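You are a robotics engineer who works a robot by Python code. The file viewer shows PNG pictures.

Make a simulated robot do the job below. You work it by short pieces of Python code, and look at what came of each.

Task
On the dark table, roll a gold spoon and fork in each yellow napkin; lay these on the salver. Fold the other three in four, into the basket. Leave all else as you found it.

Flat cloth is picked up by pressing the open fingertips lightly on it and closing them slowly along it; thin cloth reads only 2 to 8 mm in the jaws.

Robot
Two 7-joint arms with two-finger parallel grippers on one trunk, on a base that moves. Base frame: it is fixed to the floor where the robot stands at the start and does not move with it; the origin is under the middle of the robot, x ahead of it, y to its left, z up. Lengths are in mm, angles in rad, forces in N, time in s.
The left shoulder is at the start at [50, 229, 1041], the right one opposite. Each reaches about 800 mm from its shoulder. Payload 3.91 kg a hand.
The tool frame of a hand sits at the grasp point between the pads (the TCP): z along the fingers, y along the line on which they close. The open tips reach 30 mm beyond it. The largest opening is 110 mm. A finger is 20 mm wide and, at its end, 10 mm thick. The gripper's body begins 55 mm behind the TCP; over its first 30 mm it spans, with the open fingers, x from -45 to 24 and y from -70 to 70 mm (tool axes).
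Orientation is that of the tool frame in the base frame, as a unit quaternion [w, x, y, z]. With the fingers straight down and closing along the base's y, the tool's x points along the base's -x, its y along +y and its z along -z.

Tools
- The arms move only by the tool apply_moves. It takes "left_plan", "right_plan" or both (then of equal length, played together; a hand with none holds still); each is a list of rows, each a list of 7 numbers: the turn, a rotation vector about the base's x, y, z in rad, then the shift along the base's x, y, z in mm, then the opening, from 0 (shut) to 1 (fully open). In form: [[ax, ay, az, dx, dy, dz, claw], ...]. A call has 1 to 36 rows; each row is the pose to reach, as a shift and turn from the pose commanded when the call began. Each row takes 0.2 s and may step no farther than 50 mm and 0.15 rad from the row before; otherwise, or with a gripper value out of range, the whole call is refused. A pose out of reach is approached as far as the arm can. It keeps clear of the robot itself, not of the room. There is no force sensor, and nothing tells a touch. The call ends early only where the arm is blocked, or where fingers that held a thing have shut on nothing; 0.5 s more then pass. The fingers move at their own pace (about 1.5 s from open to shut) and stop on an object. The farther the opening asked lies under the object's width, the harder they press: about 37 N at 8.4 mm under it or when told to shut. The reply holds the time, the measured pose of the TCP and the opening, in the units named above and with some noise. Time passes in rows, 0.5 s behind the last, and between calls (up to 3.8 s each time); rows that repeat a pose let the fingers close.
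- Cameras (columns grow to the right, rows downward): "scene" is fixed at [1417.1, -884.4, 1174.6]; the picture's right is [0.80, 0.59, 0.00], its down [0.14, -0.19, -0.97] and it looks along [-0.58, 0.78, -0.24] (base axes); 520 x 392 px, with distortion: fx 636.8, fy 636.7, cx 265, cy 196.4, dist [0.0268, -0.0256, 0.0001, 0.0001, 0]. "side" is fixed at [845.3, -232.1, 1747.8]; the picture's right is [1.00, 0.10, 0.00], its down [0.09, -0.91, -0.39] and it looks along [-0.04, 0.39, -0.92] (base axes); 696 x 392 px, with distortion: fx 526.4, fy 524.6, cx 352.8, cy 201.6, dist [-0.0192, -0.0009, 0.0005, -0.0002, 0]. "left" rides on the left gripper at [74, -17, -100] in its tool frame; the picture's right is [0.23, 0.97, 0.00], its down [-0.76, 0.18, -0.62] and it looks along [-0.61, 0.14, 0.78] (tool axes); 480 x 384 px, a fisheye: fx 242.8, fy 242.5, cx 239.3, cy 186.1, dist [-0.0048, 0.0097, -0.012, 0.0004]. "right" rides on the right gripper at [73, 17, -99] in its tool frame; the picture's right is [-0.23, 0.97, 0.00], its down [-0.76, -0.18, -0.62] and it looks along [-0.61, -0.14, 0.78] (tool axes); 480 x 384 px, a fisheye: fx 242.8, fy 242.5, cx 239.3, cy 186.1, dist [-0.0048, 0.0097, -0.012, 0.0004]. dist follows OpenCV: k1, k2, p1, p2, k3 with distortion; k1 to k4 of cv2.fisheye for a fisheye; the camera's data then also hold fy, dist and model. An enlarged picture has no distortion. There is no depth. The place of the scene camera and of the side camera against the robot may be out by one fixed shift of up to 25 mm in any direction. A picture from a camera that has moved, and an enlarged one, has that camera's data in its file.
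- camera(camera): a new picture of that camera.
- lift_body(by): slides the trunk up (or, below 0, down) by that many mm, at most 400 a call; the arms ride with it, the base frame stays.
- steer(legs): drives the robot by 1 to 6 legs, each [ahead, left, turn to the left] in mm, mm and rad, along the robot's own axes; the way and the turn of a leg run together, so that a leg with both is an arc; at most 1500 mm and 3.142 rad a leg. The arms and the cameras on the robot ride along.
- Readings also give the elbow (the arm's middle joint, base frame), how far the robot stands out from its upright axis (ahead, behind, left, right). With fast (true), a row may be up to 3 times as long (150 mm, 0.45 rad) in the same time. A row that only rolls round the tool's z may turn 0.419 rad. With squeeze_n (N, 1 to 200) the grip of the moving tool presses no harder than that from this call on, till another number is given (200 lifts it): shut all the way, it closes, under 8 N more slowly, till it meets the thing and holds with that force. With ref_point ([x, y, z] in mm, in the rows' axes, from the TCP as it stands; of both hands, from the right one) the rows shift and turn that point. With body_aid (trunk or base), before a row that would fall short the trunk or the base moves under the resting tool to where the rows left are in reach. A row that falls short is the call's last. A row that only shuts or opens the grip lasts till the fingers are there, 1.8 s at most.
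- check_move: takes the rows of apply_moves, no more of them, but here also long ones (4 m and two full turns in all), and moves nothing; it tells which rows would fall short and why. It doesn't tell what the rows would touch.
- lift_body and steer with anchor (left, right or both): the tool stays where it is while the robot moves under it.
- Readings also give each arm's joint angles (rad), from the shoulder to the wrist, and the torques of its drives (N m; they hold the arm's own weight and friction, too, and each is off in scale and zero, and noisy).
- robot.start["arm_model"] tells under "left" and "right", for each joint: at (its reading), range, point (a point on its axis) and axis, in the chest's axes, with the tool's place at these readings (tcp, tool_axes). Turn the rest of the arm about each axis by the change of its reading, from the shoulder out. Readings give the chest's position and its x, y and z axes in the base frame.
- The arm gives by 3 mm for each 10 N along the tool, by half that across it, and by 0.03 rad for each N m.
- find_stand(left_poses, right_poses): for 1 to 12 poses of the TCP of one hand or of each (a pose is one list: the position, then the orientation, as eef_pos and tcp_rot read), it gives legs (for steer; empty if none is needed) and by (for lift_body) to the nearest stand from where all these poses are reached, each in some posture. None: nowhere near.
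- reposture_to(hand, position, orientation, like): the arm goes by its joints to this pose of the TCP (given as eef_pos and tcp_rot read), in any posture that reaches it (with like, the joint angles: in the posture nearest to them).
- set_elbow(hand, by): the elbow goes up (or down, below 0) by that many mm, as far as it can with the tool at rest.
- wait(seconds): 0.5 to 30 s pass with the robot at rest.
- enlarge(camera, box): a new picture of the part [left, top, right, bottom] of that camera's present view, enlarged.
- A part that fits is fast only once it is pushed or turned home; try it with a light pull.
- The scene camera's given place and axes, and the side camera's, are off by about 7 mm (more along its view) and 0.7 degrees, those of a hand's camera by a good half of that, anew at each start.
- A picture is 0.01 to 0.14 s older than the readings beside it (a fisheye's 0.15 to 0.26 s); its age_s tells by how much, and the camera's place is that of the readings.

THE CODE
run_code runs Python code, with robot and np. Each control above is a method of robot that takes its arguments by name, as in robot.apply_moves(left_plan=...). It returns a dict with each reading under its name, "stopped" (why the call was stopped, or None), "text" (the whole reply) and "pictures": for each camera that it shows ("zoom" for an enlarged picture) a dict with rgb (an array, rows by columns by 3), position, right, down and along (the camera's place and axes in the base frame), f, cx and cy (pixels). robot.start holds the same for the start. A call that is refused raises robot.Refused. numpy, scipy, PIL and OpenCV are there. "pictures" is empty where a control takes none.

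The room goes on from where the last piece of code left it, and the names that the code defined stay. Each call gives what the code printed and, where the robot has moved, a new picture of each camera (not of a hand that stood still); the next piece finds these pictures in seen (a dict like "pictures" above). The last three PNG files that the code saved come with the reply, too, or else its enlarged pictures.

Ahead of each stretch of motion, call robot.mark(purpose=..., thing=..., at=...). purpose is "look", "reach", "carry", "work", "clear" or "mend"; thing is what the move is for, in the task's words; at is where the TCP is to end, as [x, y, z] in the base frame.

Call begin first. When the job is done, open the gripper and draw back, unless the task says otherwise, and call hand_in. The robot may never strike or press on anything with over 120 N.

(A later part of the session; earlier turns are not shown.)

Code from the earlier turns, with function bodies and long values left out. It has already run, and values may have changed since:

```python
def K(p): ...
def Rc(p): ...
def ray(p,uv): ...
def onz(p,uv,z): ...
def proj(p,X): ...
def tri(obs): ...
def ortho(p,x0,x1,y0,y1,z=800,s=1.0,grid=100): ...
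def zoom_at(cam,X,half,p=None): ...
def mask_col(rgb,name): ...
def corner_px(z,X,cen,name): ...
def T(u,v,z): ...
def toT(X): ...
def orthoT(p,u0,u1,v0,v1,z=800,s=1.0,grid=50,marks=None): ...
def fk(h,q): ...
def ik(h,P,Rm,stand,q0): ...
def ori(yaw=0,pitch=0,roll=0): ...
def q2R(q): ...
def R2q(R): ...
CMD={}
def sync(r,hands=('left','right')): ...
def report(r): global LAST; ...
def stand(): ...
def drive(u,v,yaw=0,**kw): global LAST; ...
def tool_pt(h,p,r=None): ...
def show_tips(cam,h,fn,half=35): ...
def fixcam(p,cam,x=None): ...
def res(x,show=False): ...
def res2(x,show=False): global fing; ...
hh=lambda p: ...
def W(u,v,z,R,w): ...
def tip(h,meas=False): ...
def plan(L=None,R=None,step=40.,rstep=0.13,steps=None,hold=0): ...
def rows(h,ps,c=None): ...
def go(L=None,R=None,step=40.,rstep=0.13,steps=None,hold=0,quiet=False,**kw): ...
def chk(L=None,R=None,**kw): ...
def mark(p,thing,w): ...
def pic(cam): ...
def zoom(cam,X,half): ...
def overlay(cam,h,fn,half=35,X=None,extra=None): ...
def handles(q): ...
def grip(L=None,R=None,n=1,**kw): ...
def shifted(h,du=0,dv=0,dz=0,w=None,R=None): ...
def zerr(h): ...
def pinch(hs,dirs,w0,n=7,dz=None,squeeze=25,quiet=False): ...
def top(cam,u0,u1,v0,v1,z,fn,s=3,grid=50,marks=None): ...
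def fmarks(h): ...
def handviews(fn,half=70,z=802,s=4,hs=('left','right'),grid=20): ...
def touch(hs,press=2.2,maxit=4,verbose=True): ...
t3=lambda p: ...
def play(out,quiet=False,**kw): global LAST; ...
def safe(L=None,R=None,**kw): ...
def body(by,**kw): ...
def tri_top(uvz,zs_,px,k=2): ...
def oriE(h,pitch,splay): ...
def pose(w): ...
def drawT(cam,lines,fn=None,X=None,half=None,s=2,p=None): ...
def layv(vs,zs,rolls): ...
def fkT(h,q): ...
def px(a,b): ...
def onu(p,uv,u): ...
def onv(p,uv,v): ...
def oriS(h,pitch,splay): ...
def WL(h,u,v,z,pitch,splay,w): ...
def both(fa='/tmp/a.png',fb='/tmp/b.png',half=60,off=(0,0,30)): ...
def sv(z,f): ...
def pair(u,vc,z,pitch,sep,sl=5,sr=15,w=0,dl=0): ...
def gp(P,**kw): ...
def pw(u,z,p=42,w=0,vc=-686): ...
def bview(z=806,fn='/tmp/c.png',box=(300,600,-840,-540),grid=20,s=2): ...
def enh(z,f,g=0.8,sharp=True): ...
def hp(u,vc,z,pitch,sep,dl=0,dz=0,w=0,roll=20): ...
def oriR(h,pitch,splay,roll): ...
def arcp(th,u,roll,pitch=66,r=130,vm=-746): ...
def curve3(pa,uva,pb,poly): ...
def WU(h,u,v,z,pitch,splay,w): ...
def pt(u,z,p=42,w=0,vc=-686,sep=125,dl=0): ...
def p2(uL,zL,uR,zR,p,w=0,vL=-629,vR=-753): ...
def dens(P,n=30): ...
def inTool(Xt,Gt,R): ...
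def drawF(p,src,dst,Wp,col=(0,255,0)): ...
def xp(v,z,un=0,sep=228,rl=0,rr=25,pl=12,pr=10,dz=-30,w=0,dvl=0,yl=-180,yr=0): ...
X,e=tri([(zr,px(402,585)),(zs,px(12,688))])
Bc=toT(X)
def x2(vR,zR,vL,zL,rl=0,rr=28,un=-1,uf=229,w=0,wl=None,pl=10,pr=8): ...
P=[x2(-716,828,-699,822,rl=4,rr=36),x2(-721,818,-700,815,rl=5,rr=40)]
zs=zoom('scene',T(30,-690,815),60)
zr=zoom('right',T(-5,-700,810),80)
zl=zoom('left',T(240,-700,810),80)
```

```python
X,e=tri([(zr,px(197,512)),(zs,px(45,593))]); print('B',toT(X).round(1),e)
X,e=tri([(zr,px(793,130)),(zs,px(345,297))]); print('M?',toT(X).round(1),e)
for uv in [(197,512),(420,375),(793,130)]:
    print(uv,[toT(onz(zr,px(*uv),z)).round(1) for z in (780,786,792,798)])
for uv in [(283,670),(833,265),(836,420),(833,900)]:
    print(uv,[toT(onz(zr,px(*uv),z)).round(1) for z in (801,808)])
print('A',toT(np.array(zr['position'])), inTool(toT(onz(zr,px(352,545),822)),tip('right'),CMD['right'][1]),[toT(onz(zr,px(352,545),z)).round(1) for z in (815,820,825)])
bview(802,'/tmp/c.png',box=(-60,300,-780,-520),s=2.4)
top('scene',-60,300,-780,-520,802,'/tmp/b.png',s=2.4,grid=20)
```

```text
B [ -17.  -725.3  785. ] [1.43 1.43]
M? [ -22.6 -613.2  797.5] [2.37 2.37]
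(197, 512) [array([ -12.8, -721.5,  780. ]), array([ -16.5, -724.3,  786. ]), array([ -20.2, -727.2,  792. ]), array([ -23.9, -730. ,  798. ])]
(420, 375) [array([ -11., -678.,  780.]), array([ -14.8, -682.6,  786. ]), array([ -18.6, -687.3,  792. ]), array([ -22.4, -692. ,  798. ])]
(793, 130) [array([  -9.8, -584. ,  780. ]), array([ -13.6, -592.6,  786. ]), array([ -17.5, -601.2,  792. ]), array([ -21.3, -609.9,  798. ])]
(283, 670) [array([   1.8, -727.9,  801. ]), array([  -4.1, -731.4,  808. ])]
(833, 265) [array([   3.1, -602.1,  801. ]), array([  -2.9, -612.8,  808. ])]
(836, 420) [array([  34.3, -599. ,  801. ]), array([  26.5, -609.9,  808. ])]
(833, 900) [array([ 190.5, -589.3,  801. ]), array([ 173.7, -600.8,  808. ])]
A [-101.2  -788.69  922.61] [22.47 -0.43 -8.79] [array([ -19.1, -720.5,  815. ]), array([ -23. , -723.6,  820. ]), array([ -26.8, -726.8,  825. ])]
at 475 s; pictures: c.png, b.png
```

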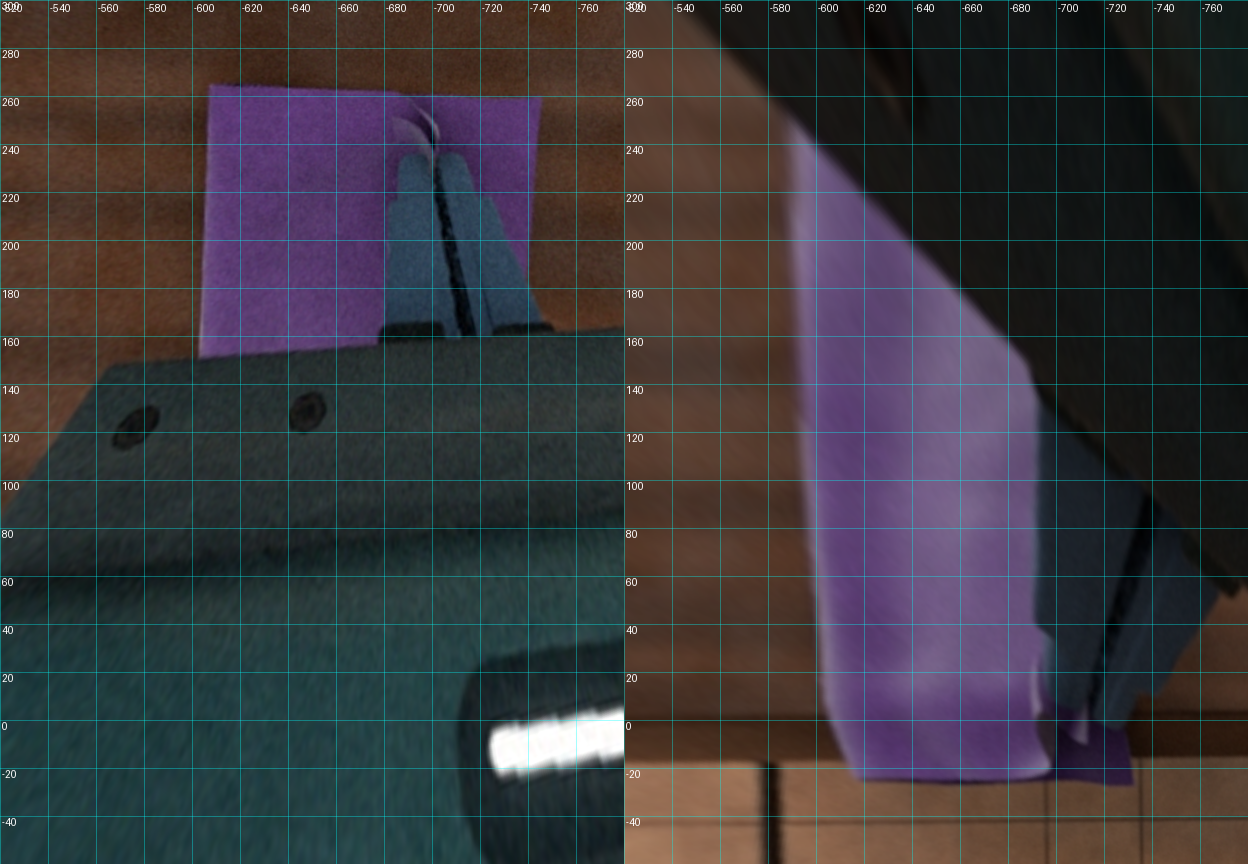

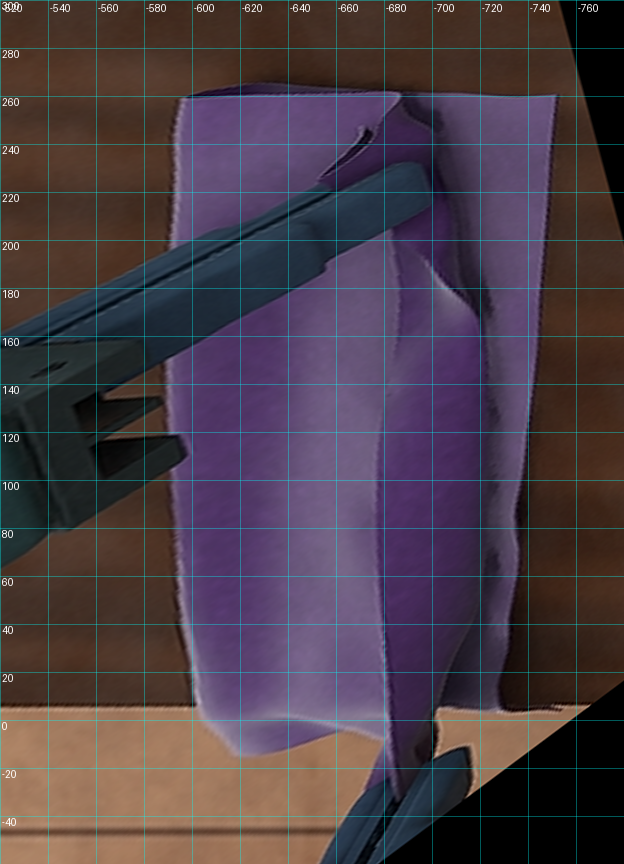

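```python
P=[x2(-692,868,-682,848,rl=2,rr=32),x2(-632,908,-635,882,rl=-2,rr=20),x2(-575,912,-594,888,rl=-5,rr=8),x2(-550,898,-576,878,rl=-7,rr=2),
   x2(-570,924,-592,896,rl=-5,rr=4),x2(-612,931,-626,897,rl=-2,rr=12),x2(-663,910,-662,879,rl=0,rr=24),x2(-695,878,-684,855,rl=2,rr=33),x2(-713,843,-696,831,rl=4,rr=39),x2(-719,819,-700,816,rl=5,rr=42)]
mark('mend','purple napkin',P[-1][1])
gp(P,steps=[25,28,22,14,16,20,22,20,16,10])
zs=zoom('scene',T(110,-660,820),160); sv(zs,'a')
zr=zoom('right',T(-5,-690,810),90); enh(zr,'b',0.6)
bview(802,'/tmp/c.png',box=(-60,300,-780,-520),s=2)
```

```text
t=480.3 stopped=None
 left: T=[ 225.1 -702.7  844.2] err=[ 1.3 -0.1 -1.2] rerr=0.004 w=1.9 q=[ 1.3   0.34 -1.48  1.46  1.12 -1.54 -2.02]
 right: T=[  -5.3 -739.8  841. ] err=[-0.1 -1.  -0.1] rerr=0.004 w=1.8 q=[ 1.08  0.62 -1.67  2.28  0.74 -0.85  1.84]
at 482 s; pictures: scene, side, a.png, b.png, c.png
```

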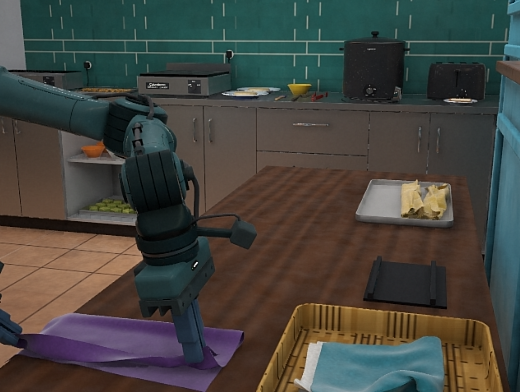

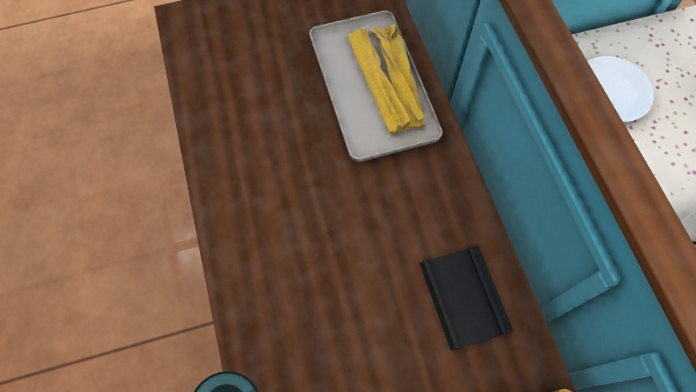

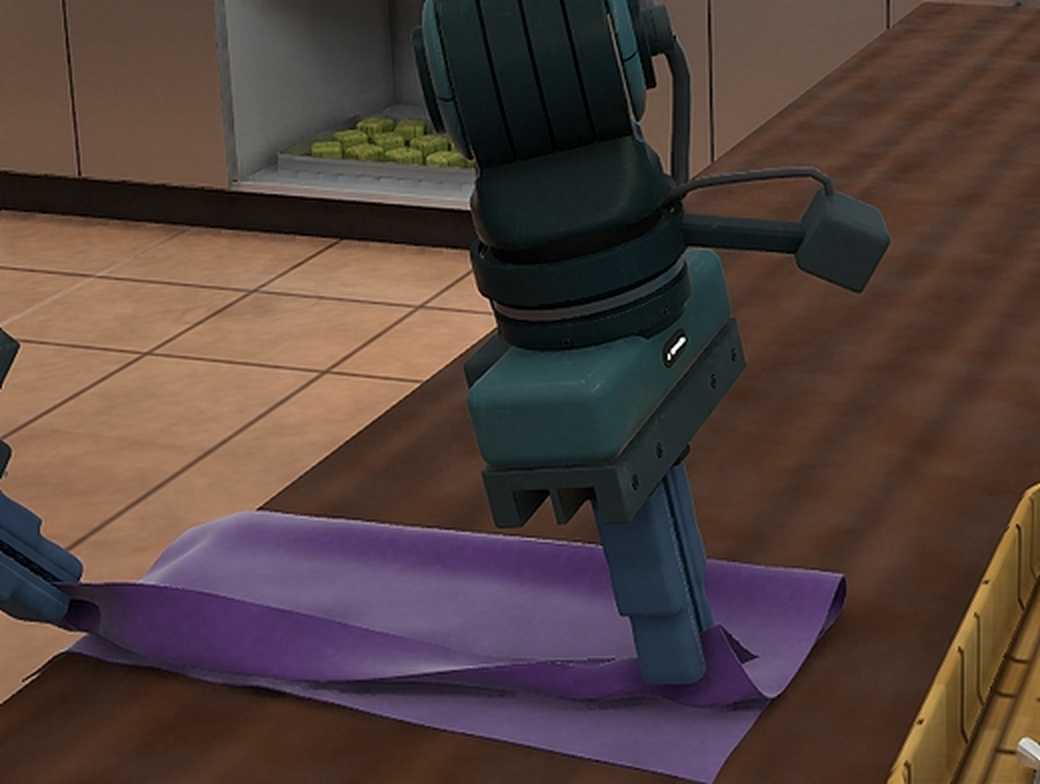

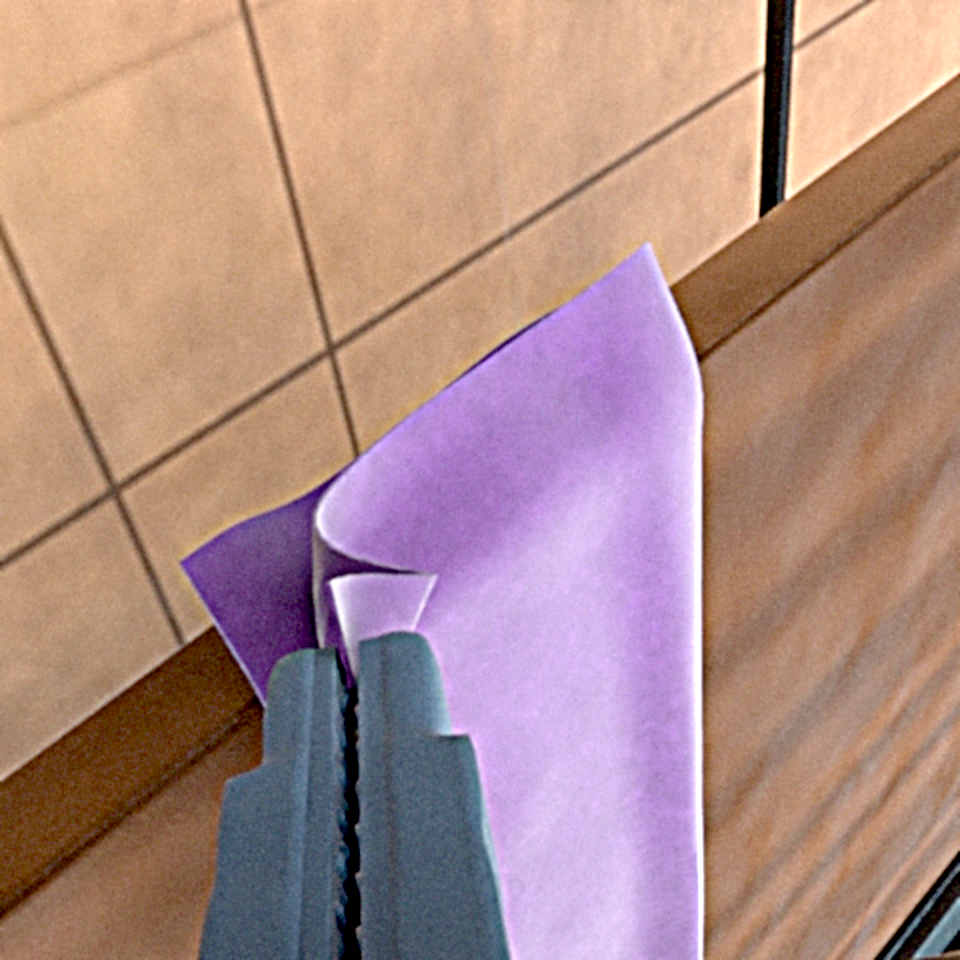

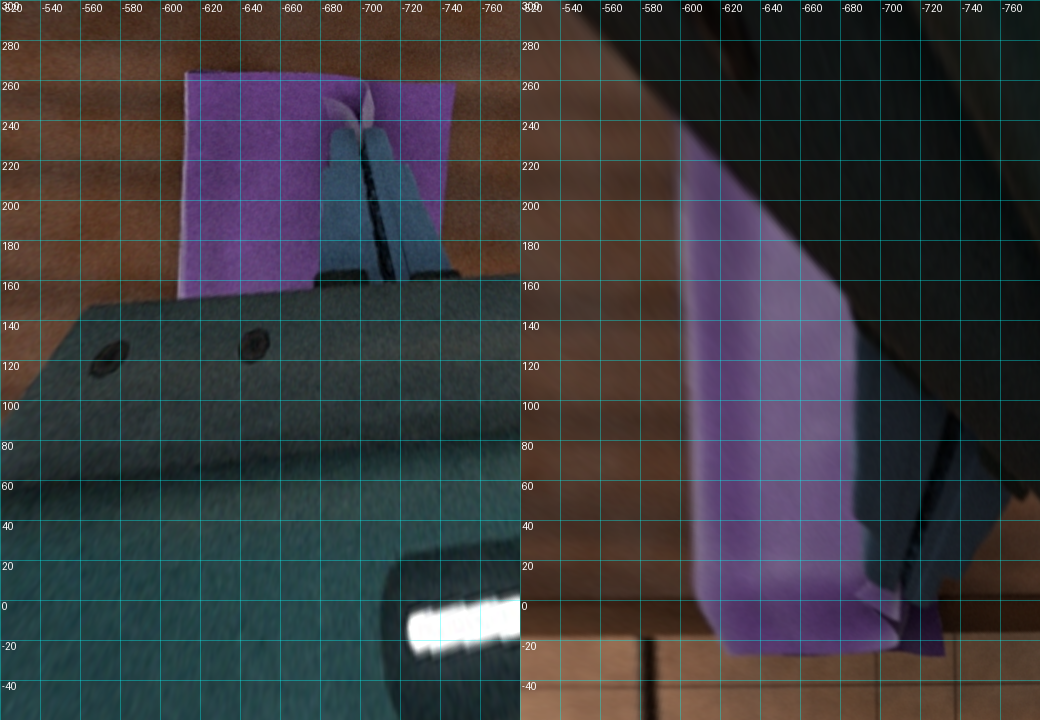

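```python
P=[x2(-690,860,-680,842,rl=2,rr=32),x2(-628,903,-632,874,rl=-2,rr=20),x2(-568,906,-590,876,rl=-5,rr=8),x2(-545,886,-570,864,rl=-7,rr=2),
   x2(-580,892,-598,864,rl=-4,rr=8),x2(-620,878,-632,850,rl=-1,rr=20),x2(-660,851,-664,833,rl=2,rr=32),x2(-695,828,-686,821,rl=4,rr=39),x2(-717,816,-696,815,rl=5,rr=42)]
mark('mend','purple napkin',P[-1][1])
gp(P,steps=[25,28,22,14,18,20,20,18,10])
zs=zoom('scene',T(110,-660,820),160); sv(zs,'a')
zr=zoom('right',T(-5,-690,810),90); enh(zr,'b',0.6)
bview(802,'/tmp/c.png',box=(-60,300,-780,-520),s=2)
```

```text
Traceback (most recent call last):
  File "code206", line 4, in <module>
    gp(P,steps=[25,28,22,14,18,20,20,18,10])
    ~~^^^^^^^^^^^^^^^^^^^^^^^^^^^^^^^^^^^^^^
  File "code121", line 4, in gp
    def gp(P,**kw): return safe(L=[p[0] for p in P],R=[p[1] for p in P],**kw)
                           ~~~~^^^^^^^^^^^^^^^^^^^^^^^^^^^^^^^^^^^^^^^^^^^^^^
  File "code50", line 18, in safe
    if 'every row is in reach' not in r['text']: raise RuntimeError(r['text'])
                                                 ^^^^^^^^^^^^^^^^^^^^^^^^^^^^^
RuntimeError: right hand would fall short: row 10 (row 10: joint 2 at its end (1 is at the shoulder); short by 4.0 mm and 0.017 rad; another posture of the arm reaches the last pose; with body_aid the robot looks for a place from which the rows are in reach)
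at 482 s; pictures: scene, side
```

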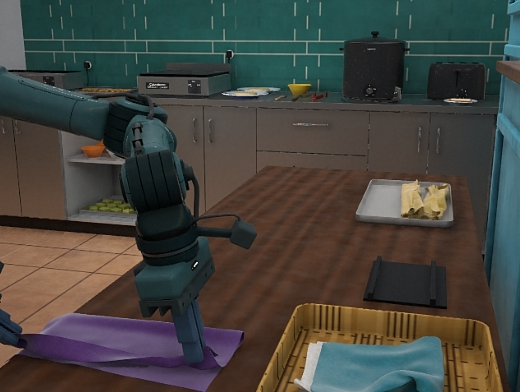

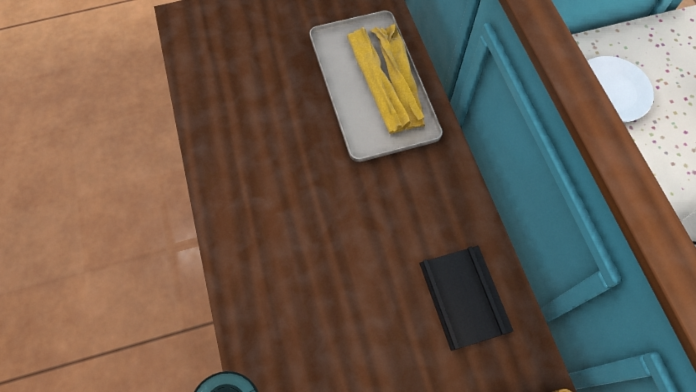

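```python
P=[x2(-690,860,-680,842,rl=2,rr=33),x2(-628,903,-632,874,rl=-2,rr=23),x2(-570,906,-590,876,rl=-5,rr=15),x2(-548,886,-570,864,rl=-7,rr=13),
   x2(-580,892,-598,864,rl=-4,rr=16),x2(-620,878,-632,850,rl=-1,rr=24),x2(-660,851,-664,833,rl=2,rr=33),x2(-695,828,-686,821,rl=4,rr=39),x2(-717,816,-696,815,rl=5,rr=42)]
mark('mend','purple napkin',P[-1][1])
gp(P,steps=[25,28,22,14,18,20,20,18,10])
zs=zoom('scene',T(110,-660,820),160); sv(zs,'a')
zr=zoom('right',T(-5,-690,810),90); enh(zr,'b',0.6)
bview(802,'/tmp/c.png',box=(-60,300,-780,-520),s=2)
```

```text
t=487.0 stopped=None
 left: T=[ 224.9 -699.4  843.8] err=[ 1.1 -0.8 -0.6] rerr=0.002 w=1.9 q=[ 1.29  0.35 -1.48  1.47  1.12 -1.54 -2.03]
 right: T=[  -5.1 -737.1  838. ] err=[ 0.1 -0.3 -0.1] rerr=0.002 w=1.8 q=[ 1.1   0.61 -1.7   2.27  0.71 -0.83  1.87]
at 487 s; pictures: scene, right, left, side, a.png, b.png, c.png
```

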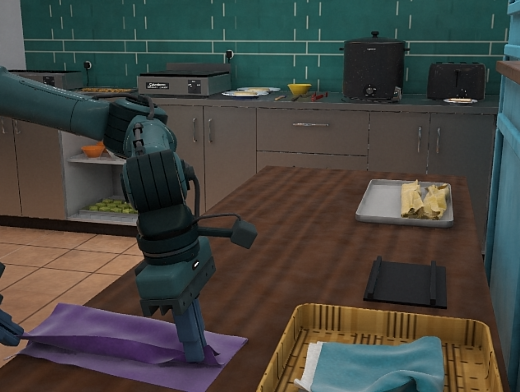

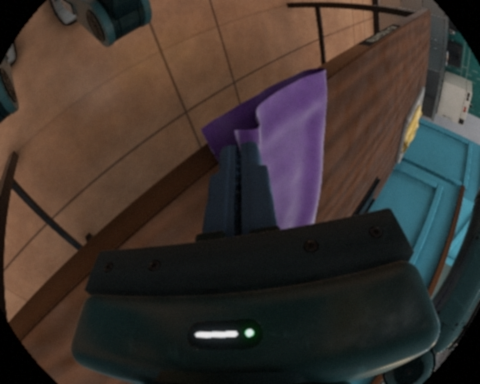

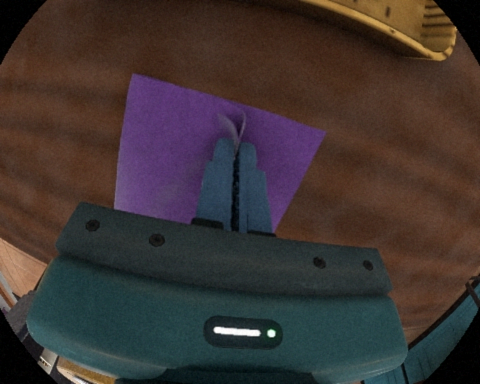

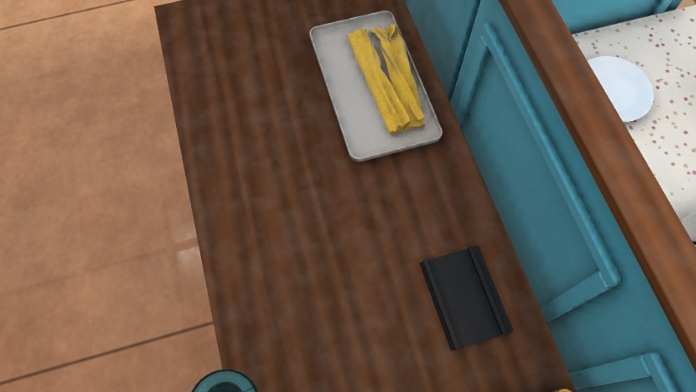

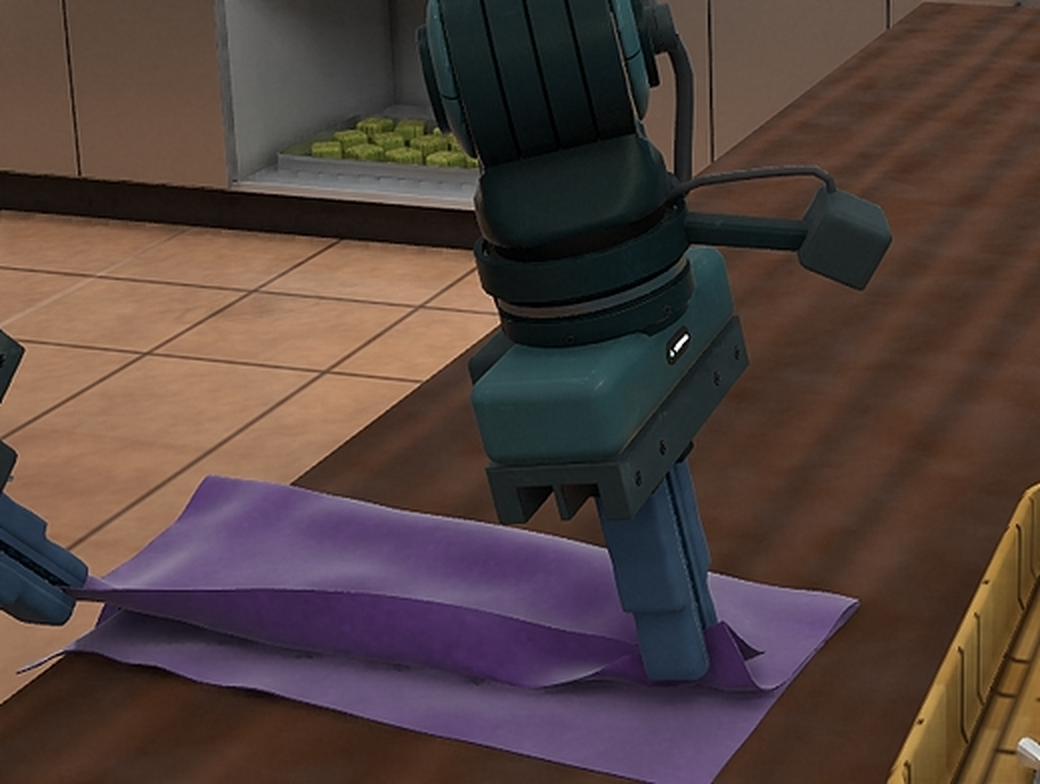

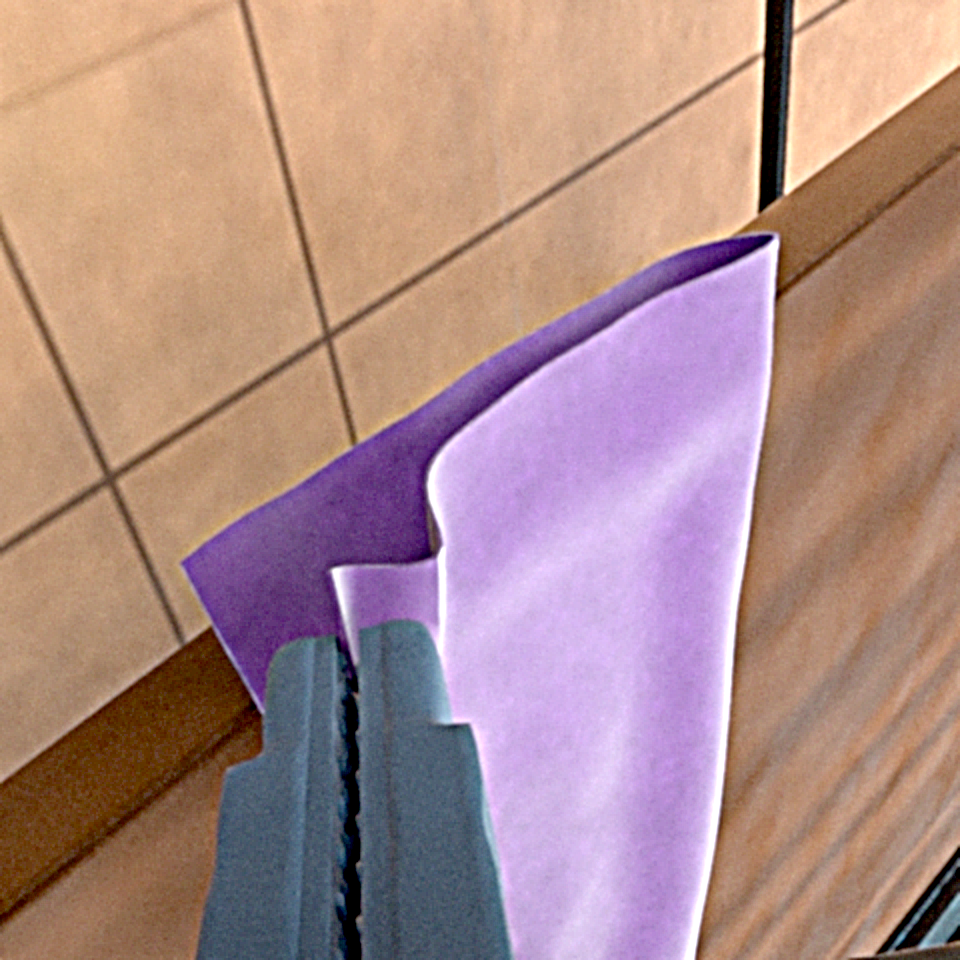

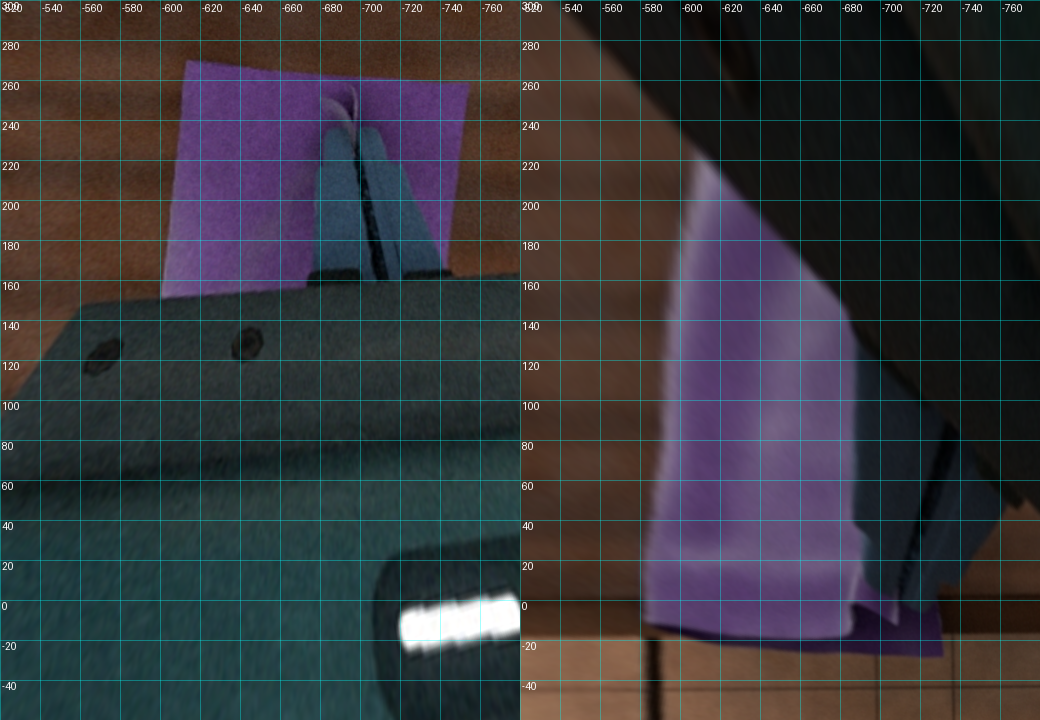

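```python
P=[x2(-720,812,-699,814,rl=5,rr=42,un=-2),x2(-720,813,-703,815,rl=5,rr=42,un=-2,w=12,wl=22),x2(-736,832,-706,845,rl=4,rr=40,un=-4,w=14,wl=26),x2(-745,875,-690,890,rl=0,rr=30,un=-10,uf=215,w=22,wl=30,pl=18,pr=14)]
mark('clear','purple napkin',P[-1][1])
gp(P,steps=[6,7,14,28])
zs=zoom('scene',T(110,-660,820),160); sv(zs,'a')
zr=zoom('right',T(-5,-690,800),70); enh(zr,'b',0.6)
bview(802,'/tmp/c.png',box=(-60,300,-780,-520),s=2)
```

```text
t=489.1 stopped=None
 left: T=[ 206.5 -690.5  918.2] err=[ 0.8 -0.5 -0.3] rerr=0.007 w=29.6 q=[ 1.36  0.49 -1.39  1.76  1.1  -1.58 -1.91]
 right: T=[ -16.7 -760.5  900.3] err=[ 0.6 -0.9  0.1] rerr=0.004 w=22.1 q=[ 1.3   0.53 -1.64  2.46  0.83 -1.24  2.05]
at 489 s; pictures: scene, right, left, side, a.png, b.png, c.png
```

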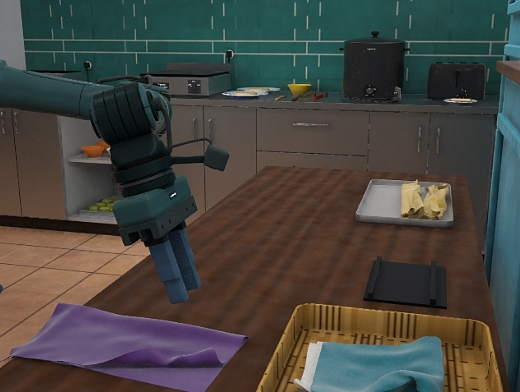

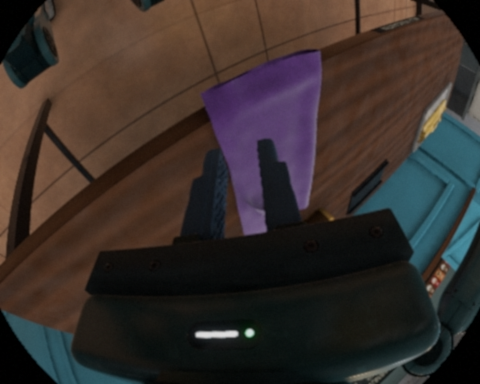

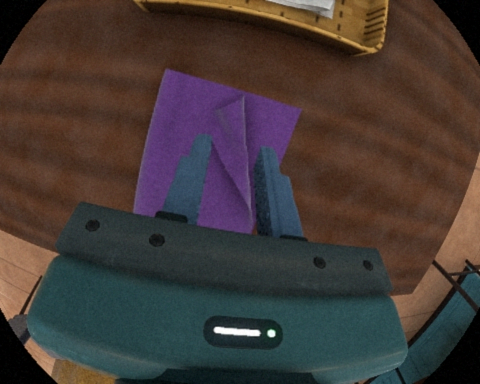

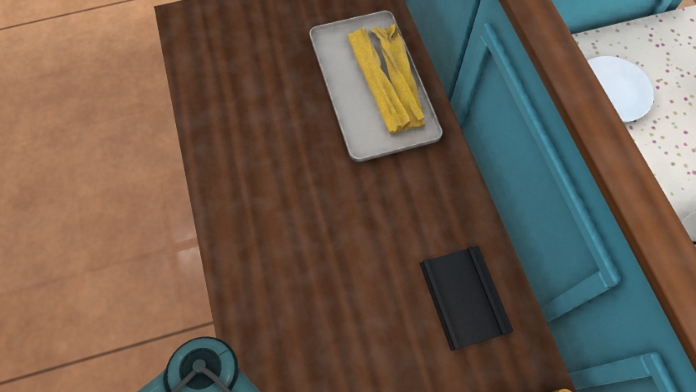

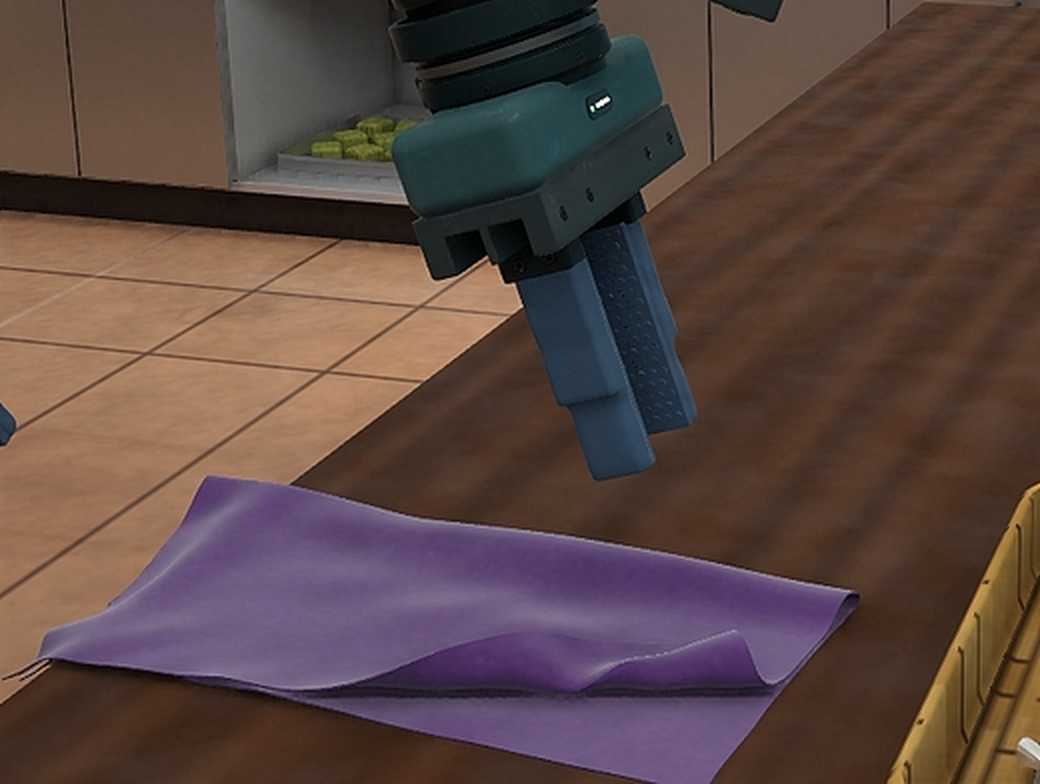

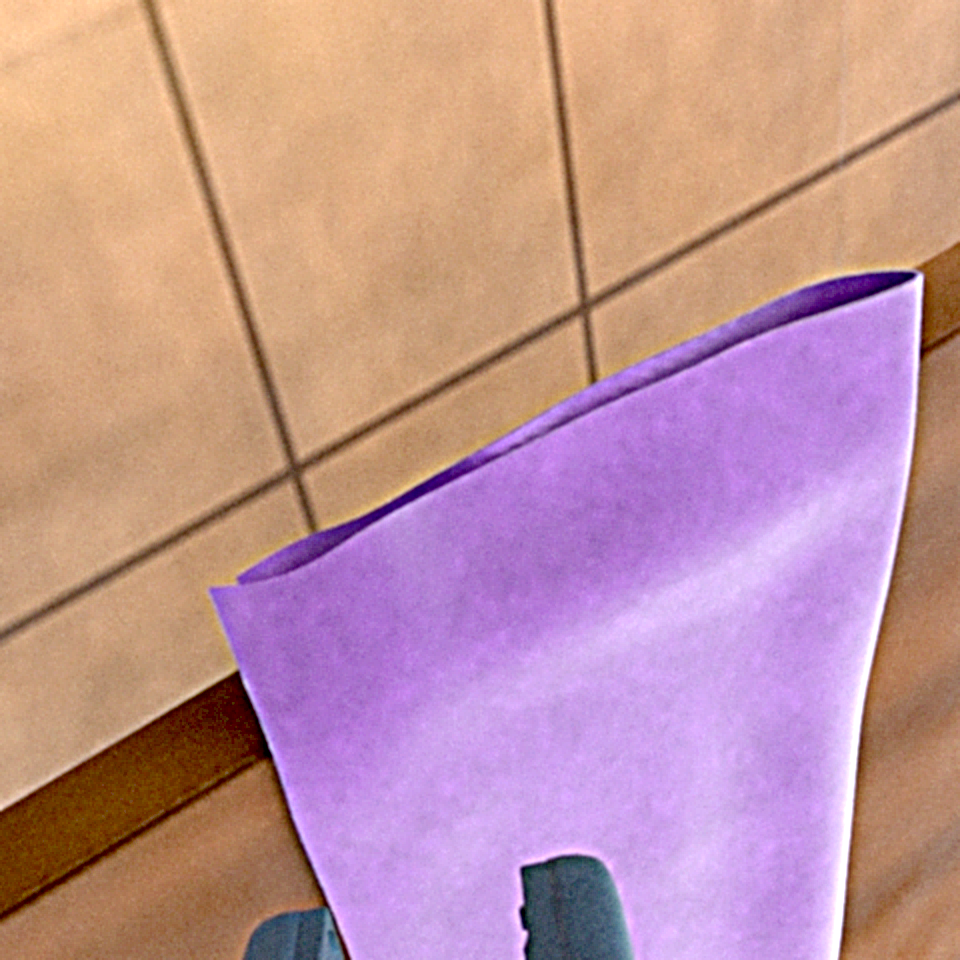

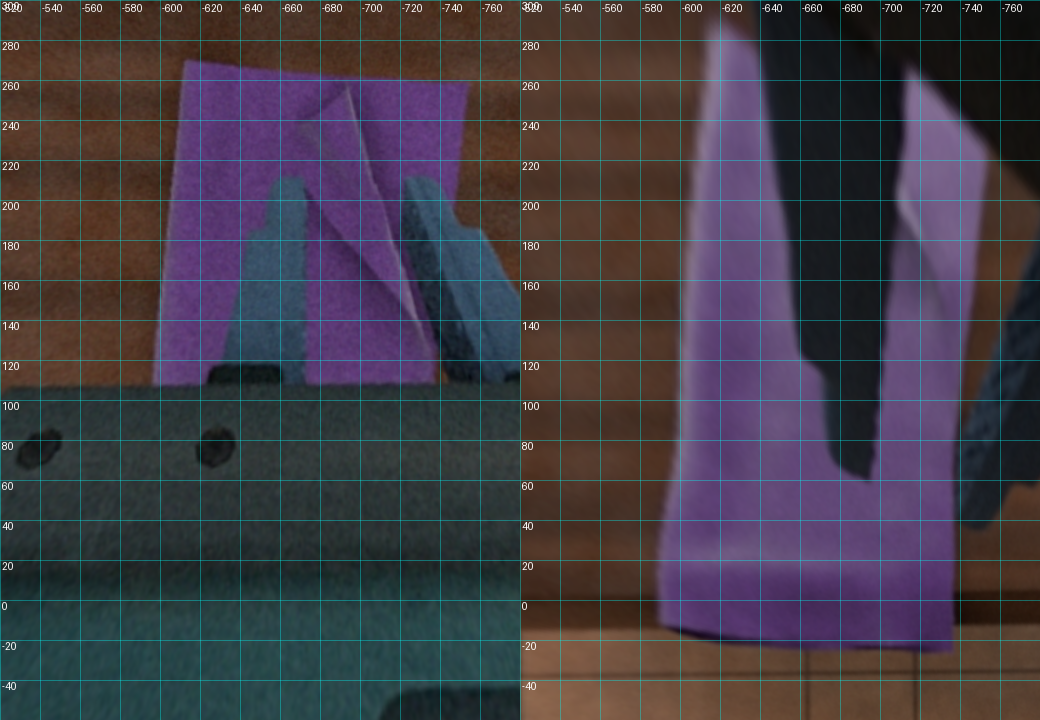

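```python
zs=zoom('scene',T(215,-700,812),48); enh(zs,'a',0.6)
zl=zoom('left',T(225,-700,810),60); enh(zl,'b',0.6)
```

```text
at 489 s; pictures: a.png, b.png
```

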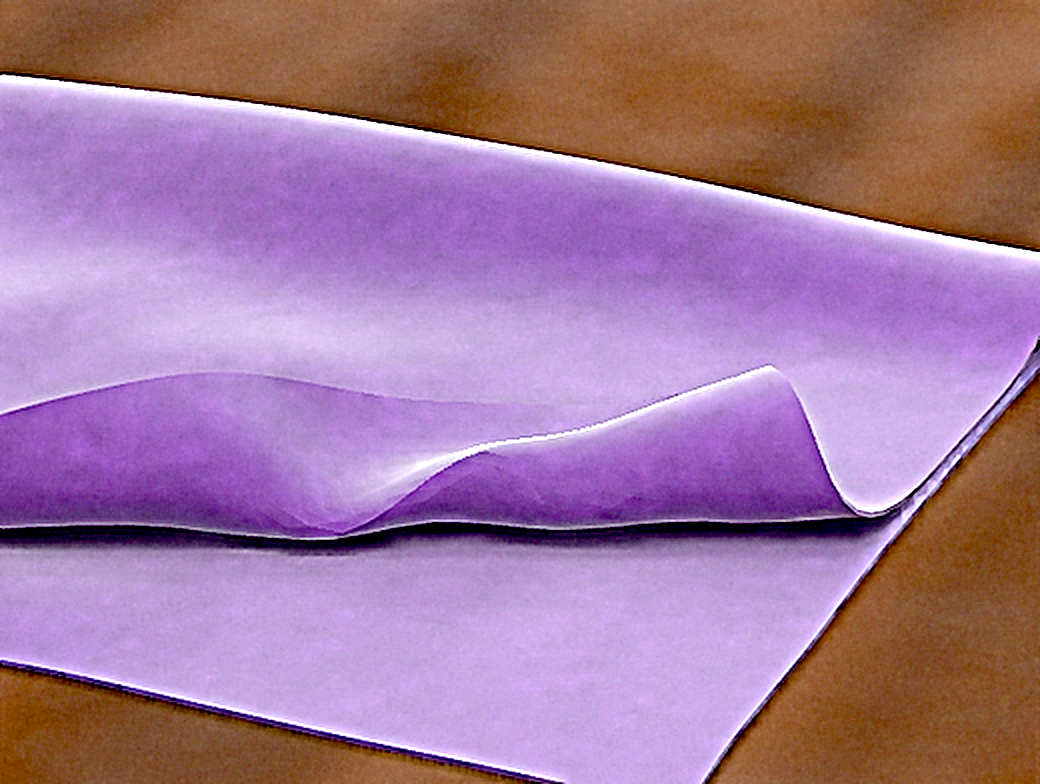

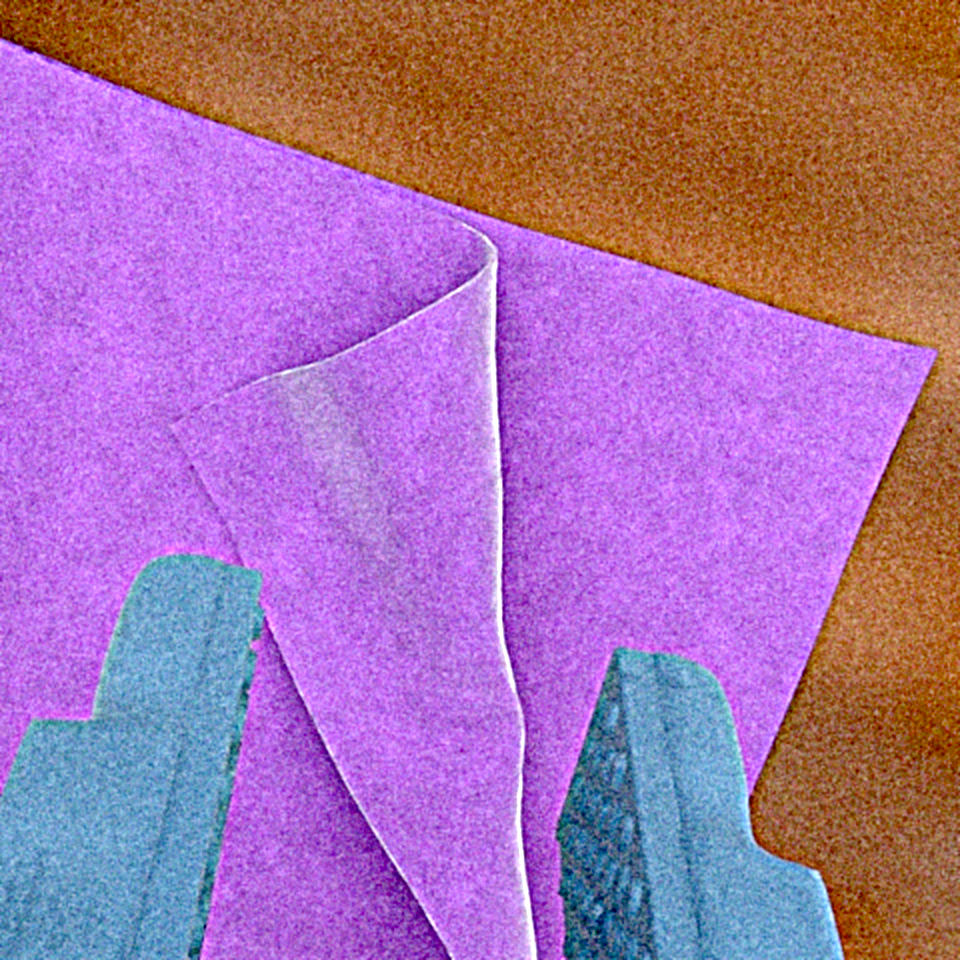

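```python
hemS=[(0,412),(100,388),(210,373),(300,380),(380,397),(470,403),(560,405),(620,410)]
for q in [(450,955),(390,855),(330,755),(262,600),(215,500),(173,425)]:
    b=curve3(zl,q,zs,hemS); print(q,b[0].round(1),round(b[1],1),np.round(b[2]))
crest=[(335,535),(400,490),(480,448),(580,432),(680,395),(770,366)]
for q in [(530,900),(520,720),(500,560),(495,400),(400,320)]:
    b=curve3(zl,q,zs,crest); print('crest',q,b[0].round(1),round(b[1],1),np.round(b[2]))
```

```text
(450, 955) [ 167.5 -707.7  819. ] 0.0 [153. 381.]
(390, 855) [ 179.  -696.8  815.5] 0.0 [271. 378.]
(330, 755) [ 189.4 -686.3  808.9] 0.0 [378. 397.]
(262, 600) [ 207.6 -673.2  803.6] 0.1 [546. 405.]
(215, 500) [ 217.  -665.1  799.8] 1.9 [620. 410.]
(173, 425) [ 220.4 -659.6  797.5] 7.1 [620. 410.]
crest (530, 900) [ 184.9 -715.7  807.5] 10.8 [335. 535.]
crest (520, 720) [ 199.3 -711.2  807.3] 0.0 [374. 508.]
crest (500, 560) [ 221.1 -702.5  815.9] 0.1 [556. 436.]
crest (495, 400) [ 240.6 -696.7  823. ] 0.0 [716. 383.]
crest (400, 320) [ 245.4 -684.2  819.9] 1.8 [770. 366.]
at 489 s; pictures: none, as the robot has not moved
```

```python
Rb=ori(-180,6,0)
Lp=[W(175,-678,845,ori(-180,10,0),0),W(160,-682,809,Rb,0),W(159,-706,808,Rb,0),W(165,-726,808,Rb,0),W(200,-725,808,Rb,0),W(234,-720,807.5,Rb,0),W(243,-735,807,Rb,0),W(244,-750,807,Rb,0),W(232,-748,850,ori(-180,12,0),0)]
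mark('mend','purple napkin',Lp[-2])
safe(L=Lp,steps=[25,14,12,11,14,14,10,9,22])
zs=zoom('scene',T(110,-660,820),160); sv(zs,'a')
bview(802,'/tmp/c.png',box=(-60,300,-780,-520),s=2)
```

```text
t=493.6 stopped=None
 left: T=[ 227.3 -748.2  879.3] err=[ 1.5 -0.2 -0. ] rerr=0.008 w=0.0 q=[ 1.33  0.27 -1.43  1.46  1.13 -1.53 -1.97]
 right: T=[ -16.8 -760.5  900.1] err=[ 0.5 -0.9 -0.1] rerr=0.005 w=22.1 q=[ 1.3   0.53 -1.63  2.46  0.83 -1.24  2.05]
at 494 s; pictures: scene, left, side, a.png, c.png
```

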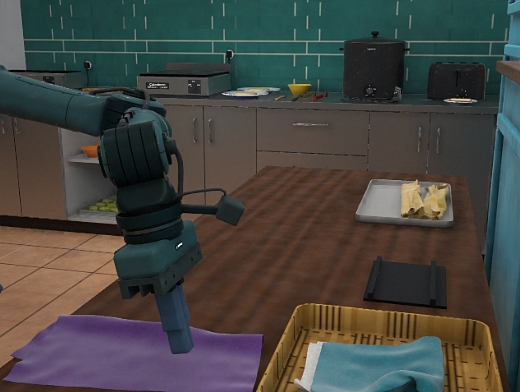

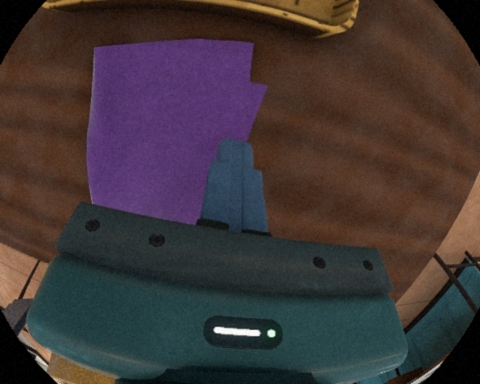

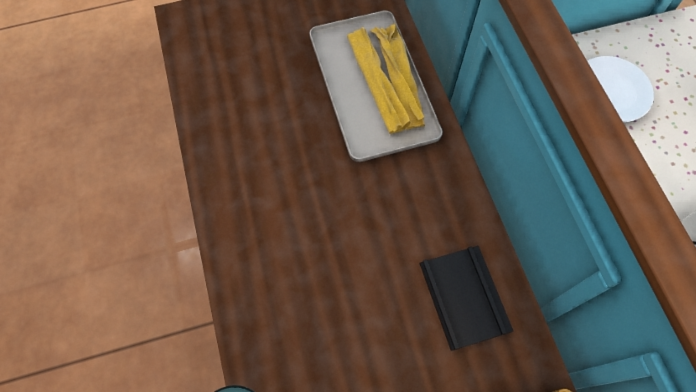

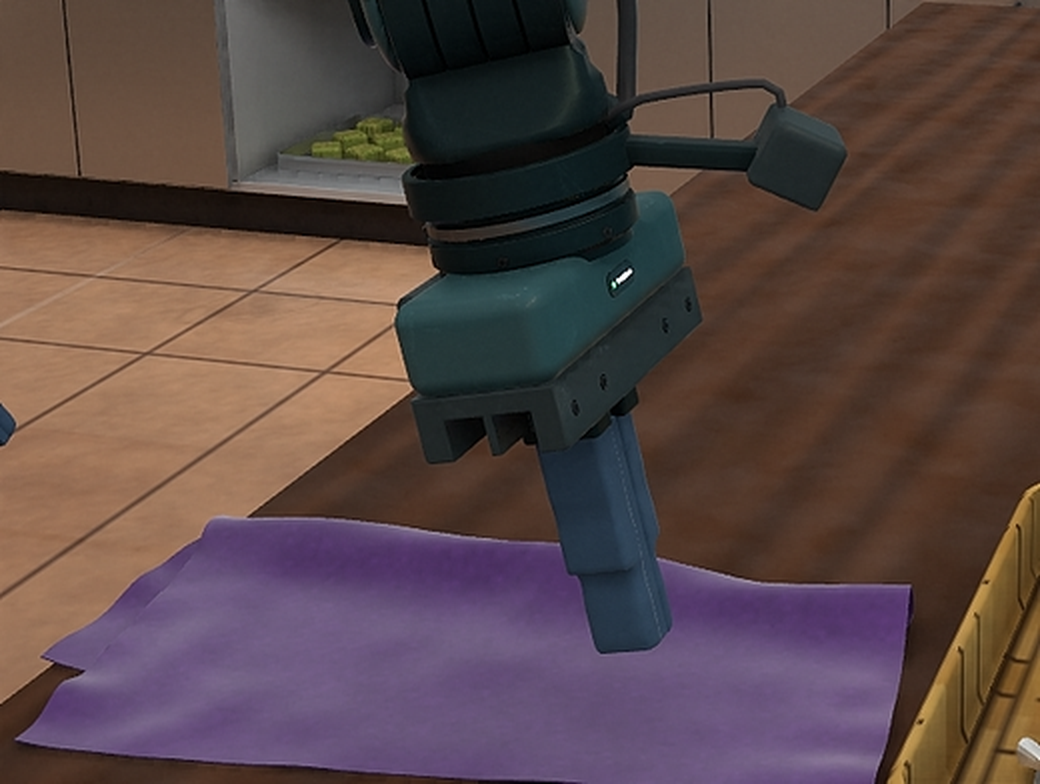

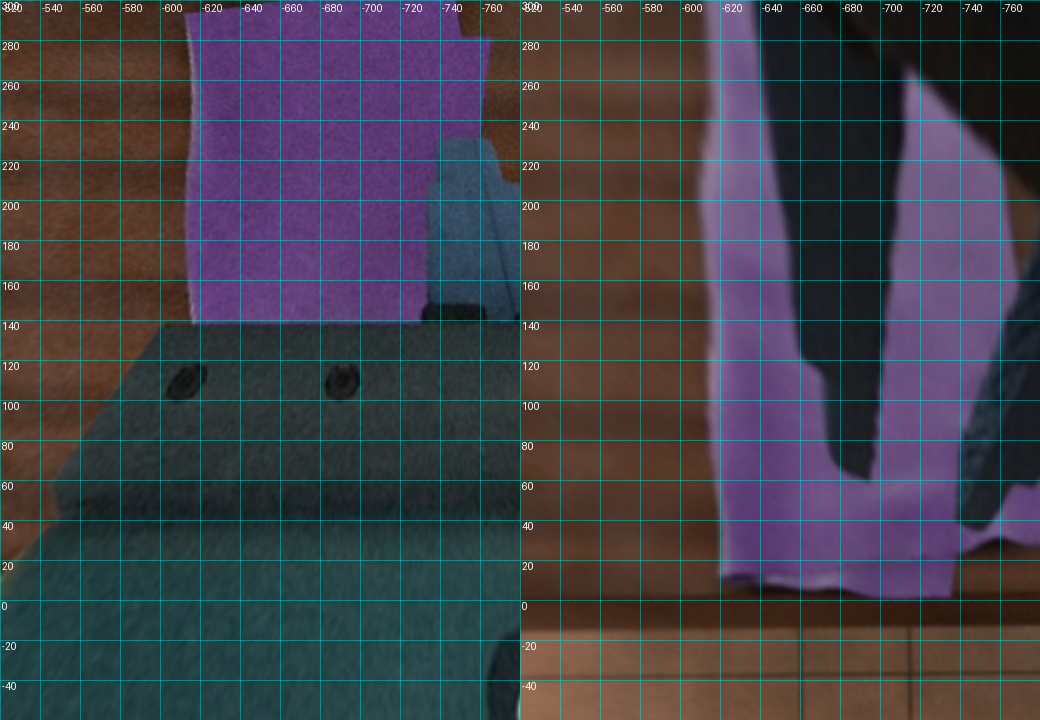

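```python
zs=zoom('scene',T(30,-720,802),60); enh(zs,'a',0.6)
zl=zoom('left',T(285,-740,802),70); enh(zl,'b',0.6)
top('right',-40,160,-820,-580,802,'/tmp/c.png',s=4,grid=20)
```

```text
at 494 s; pictures: a.png, b.png, c.png
```

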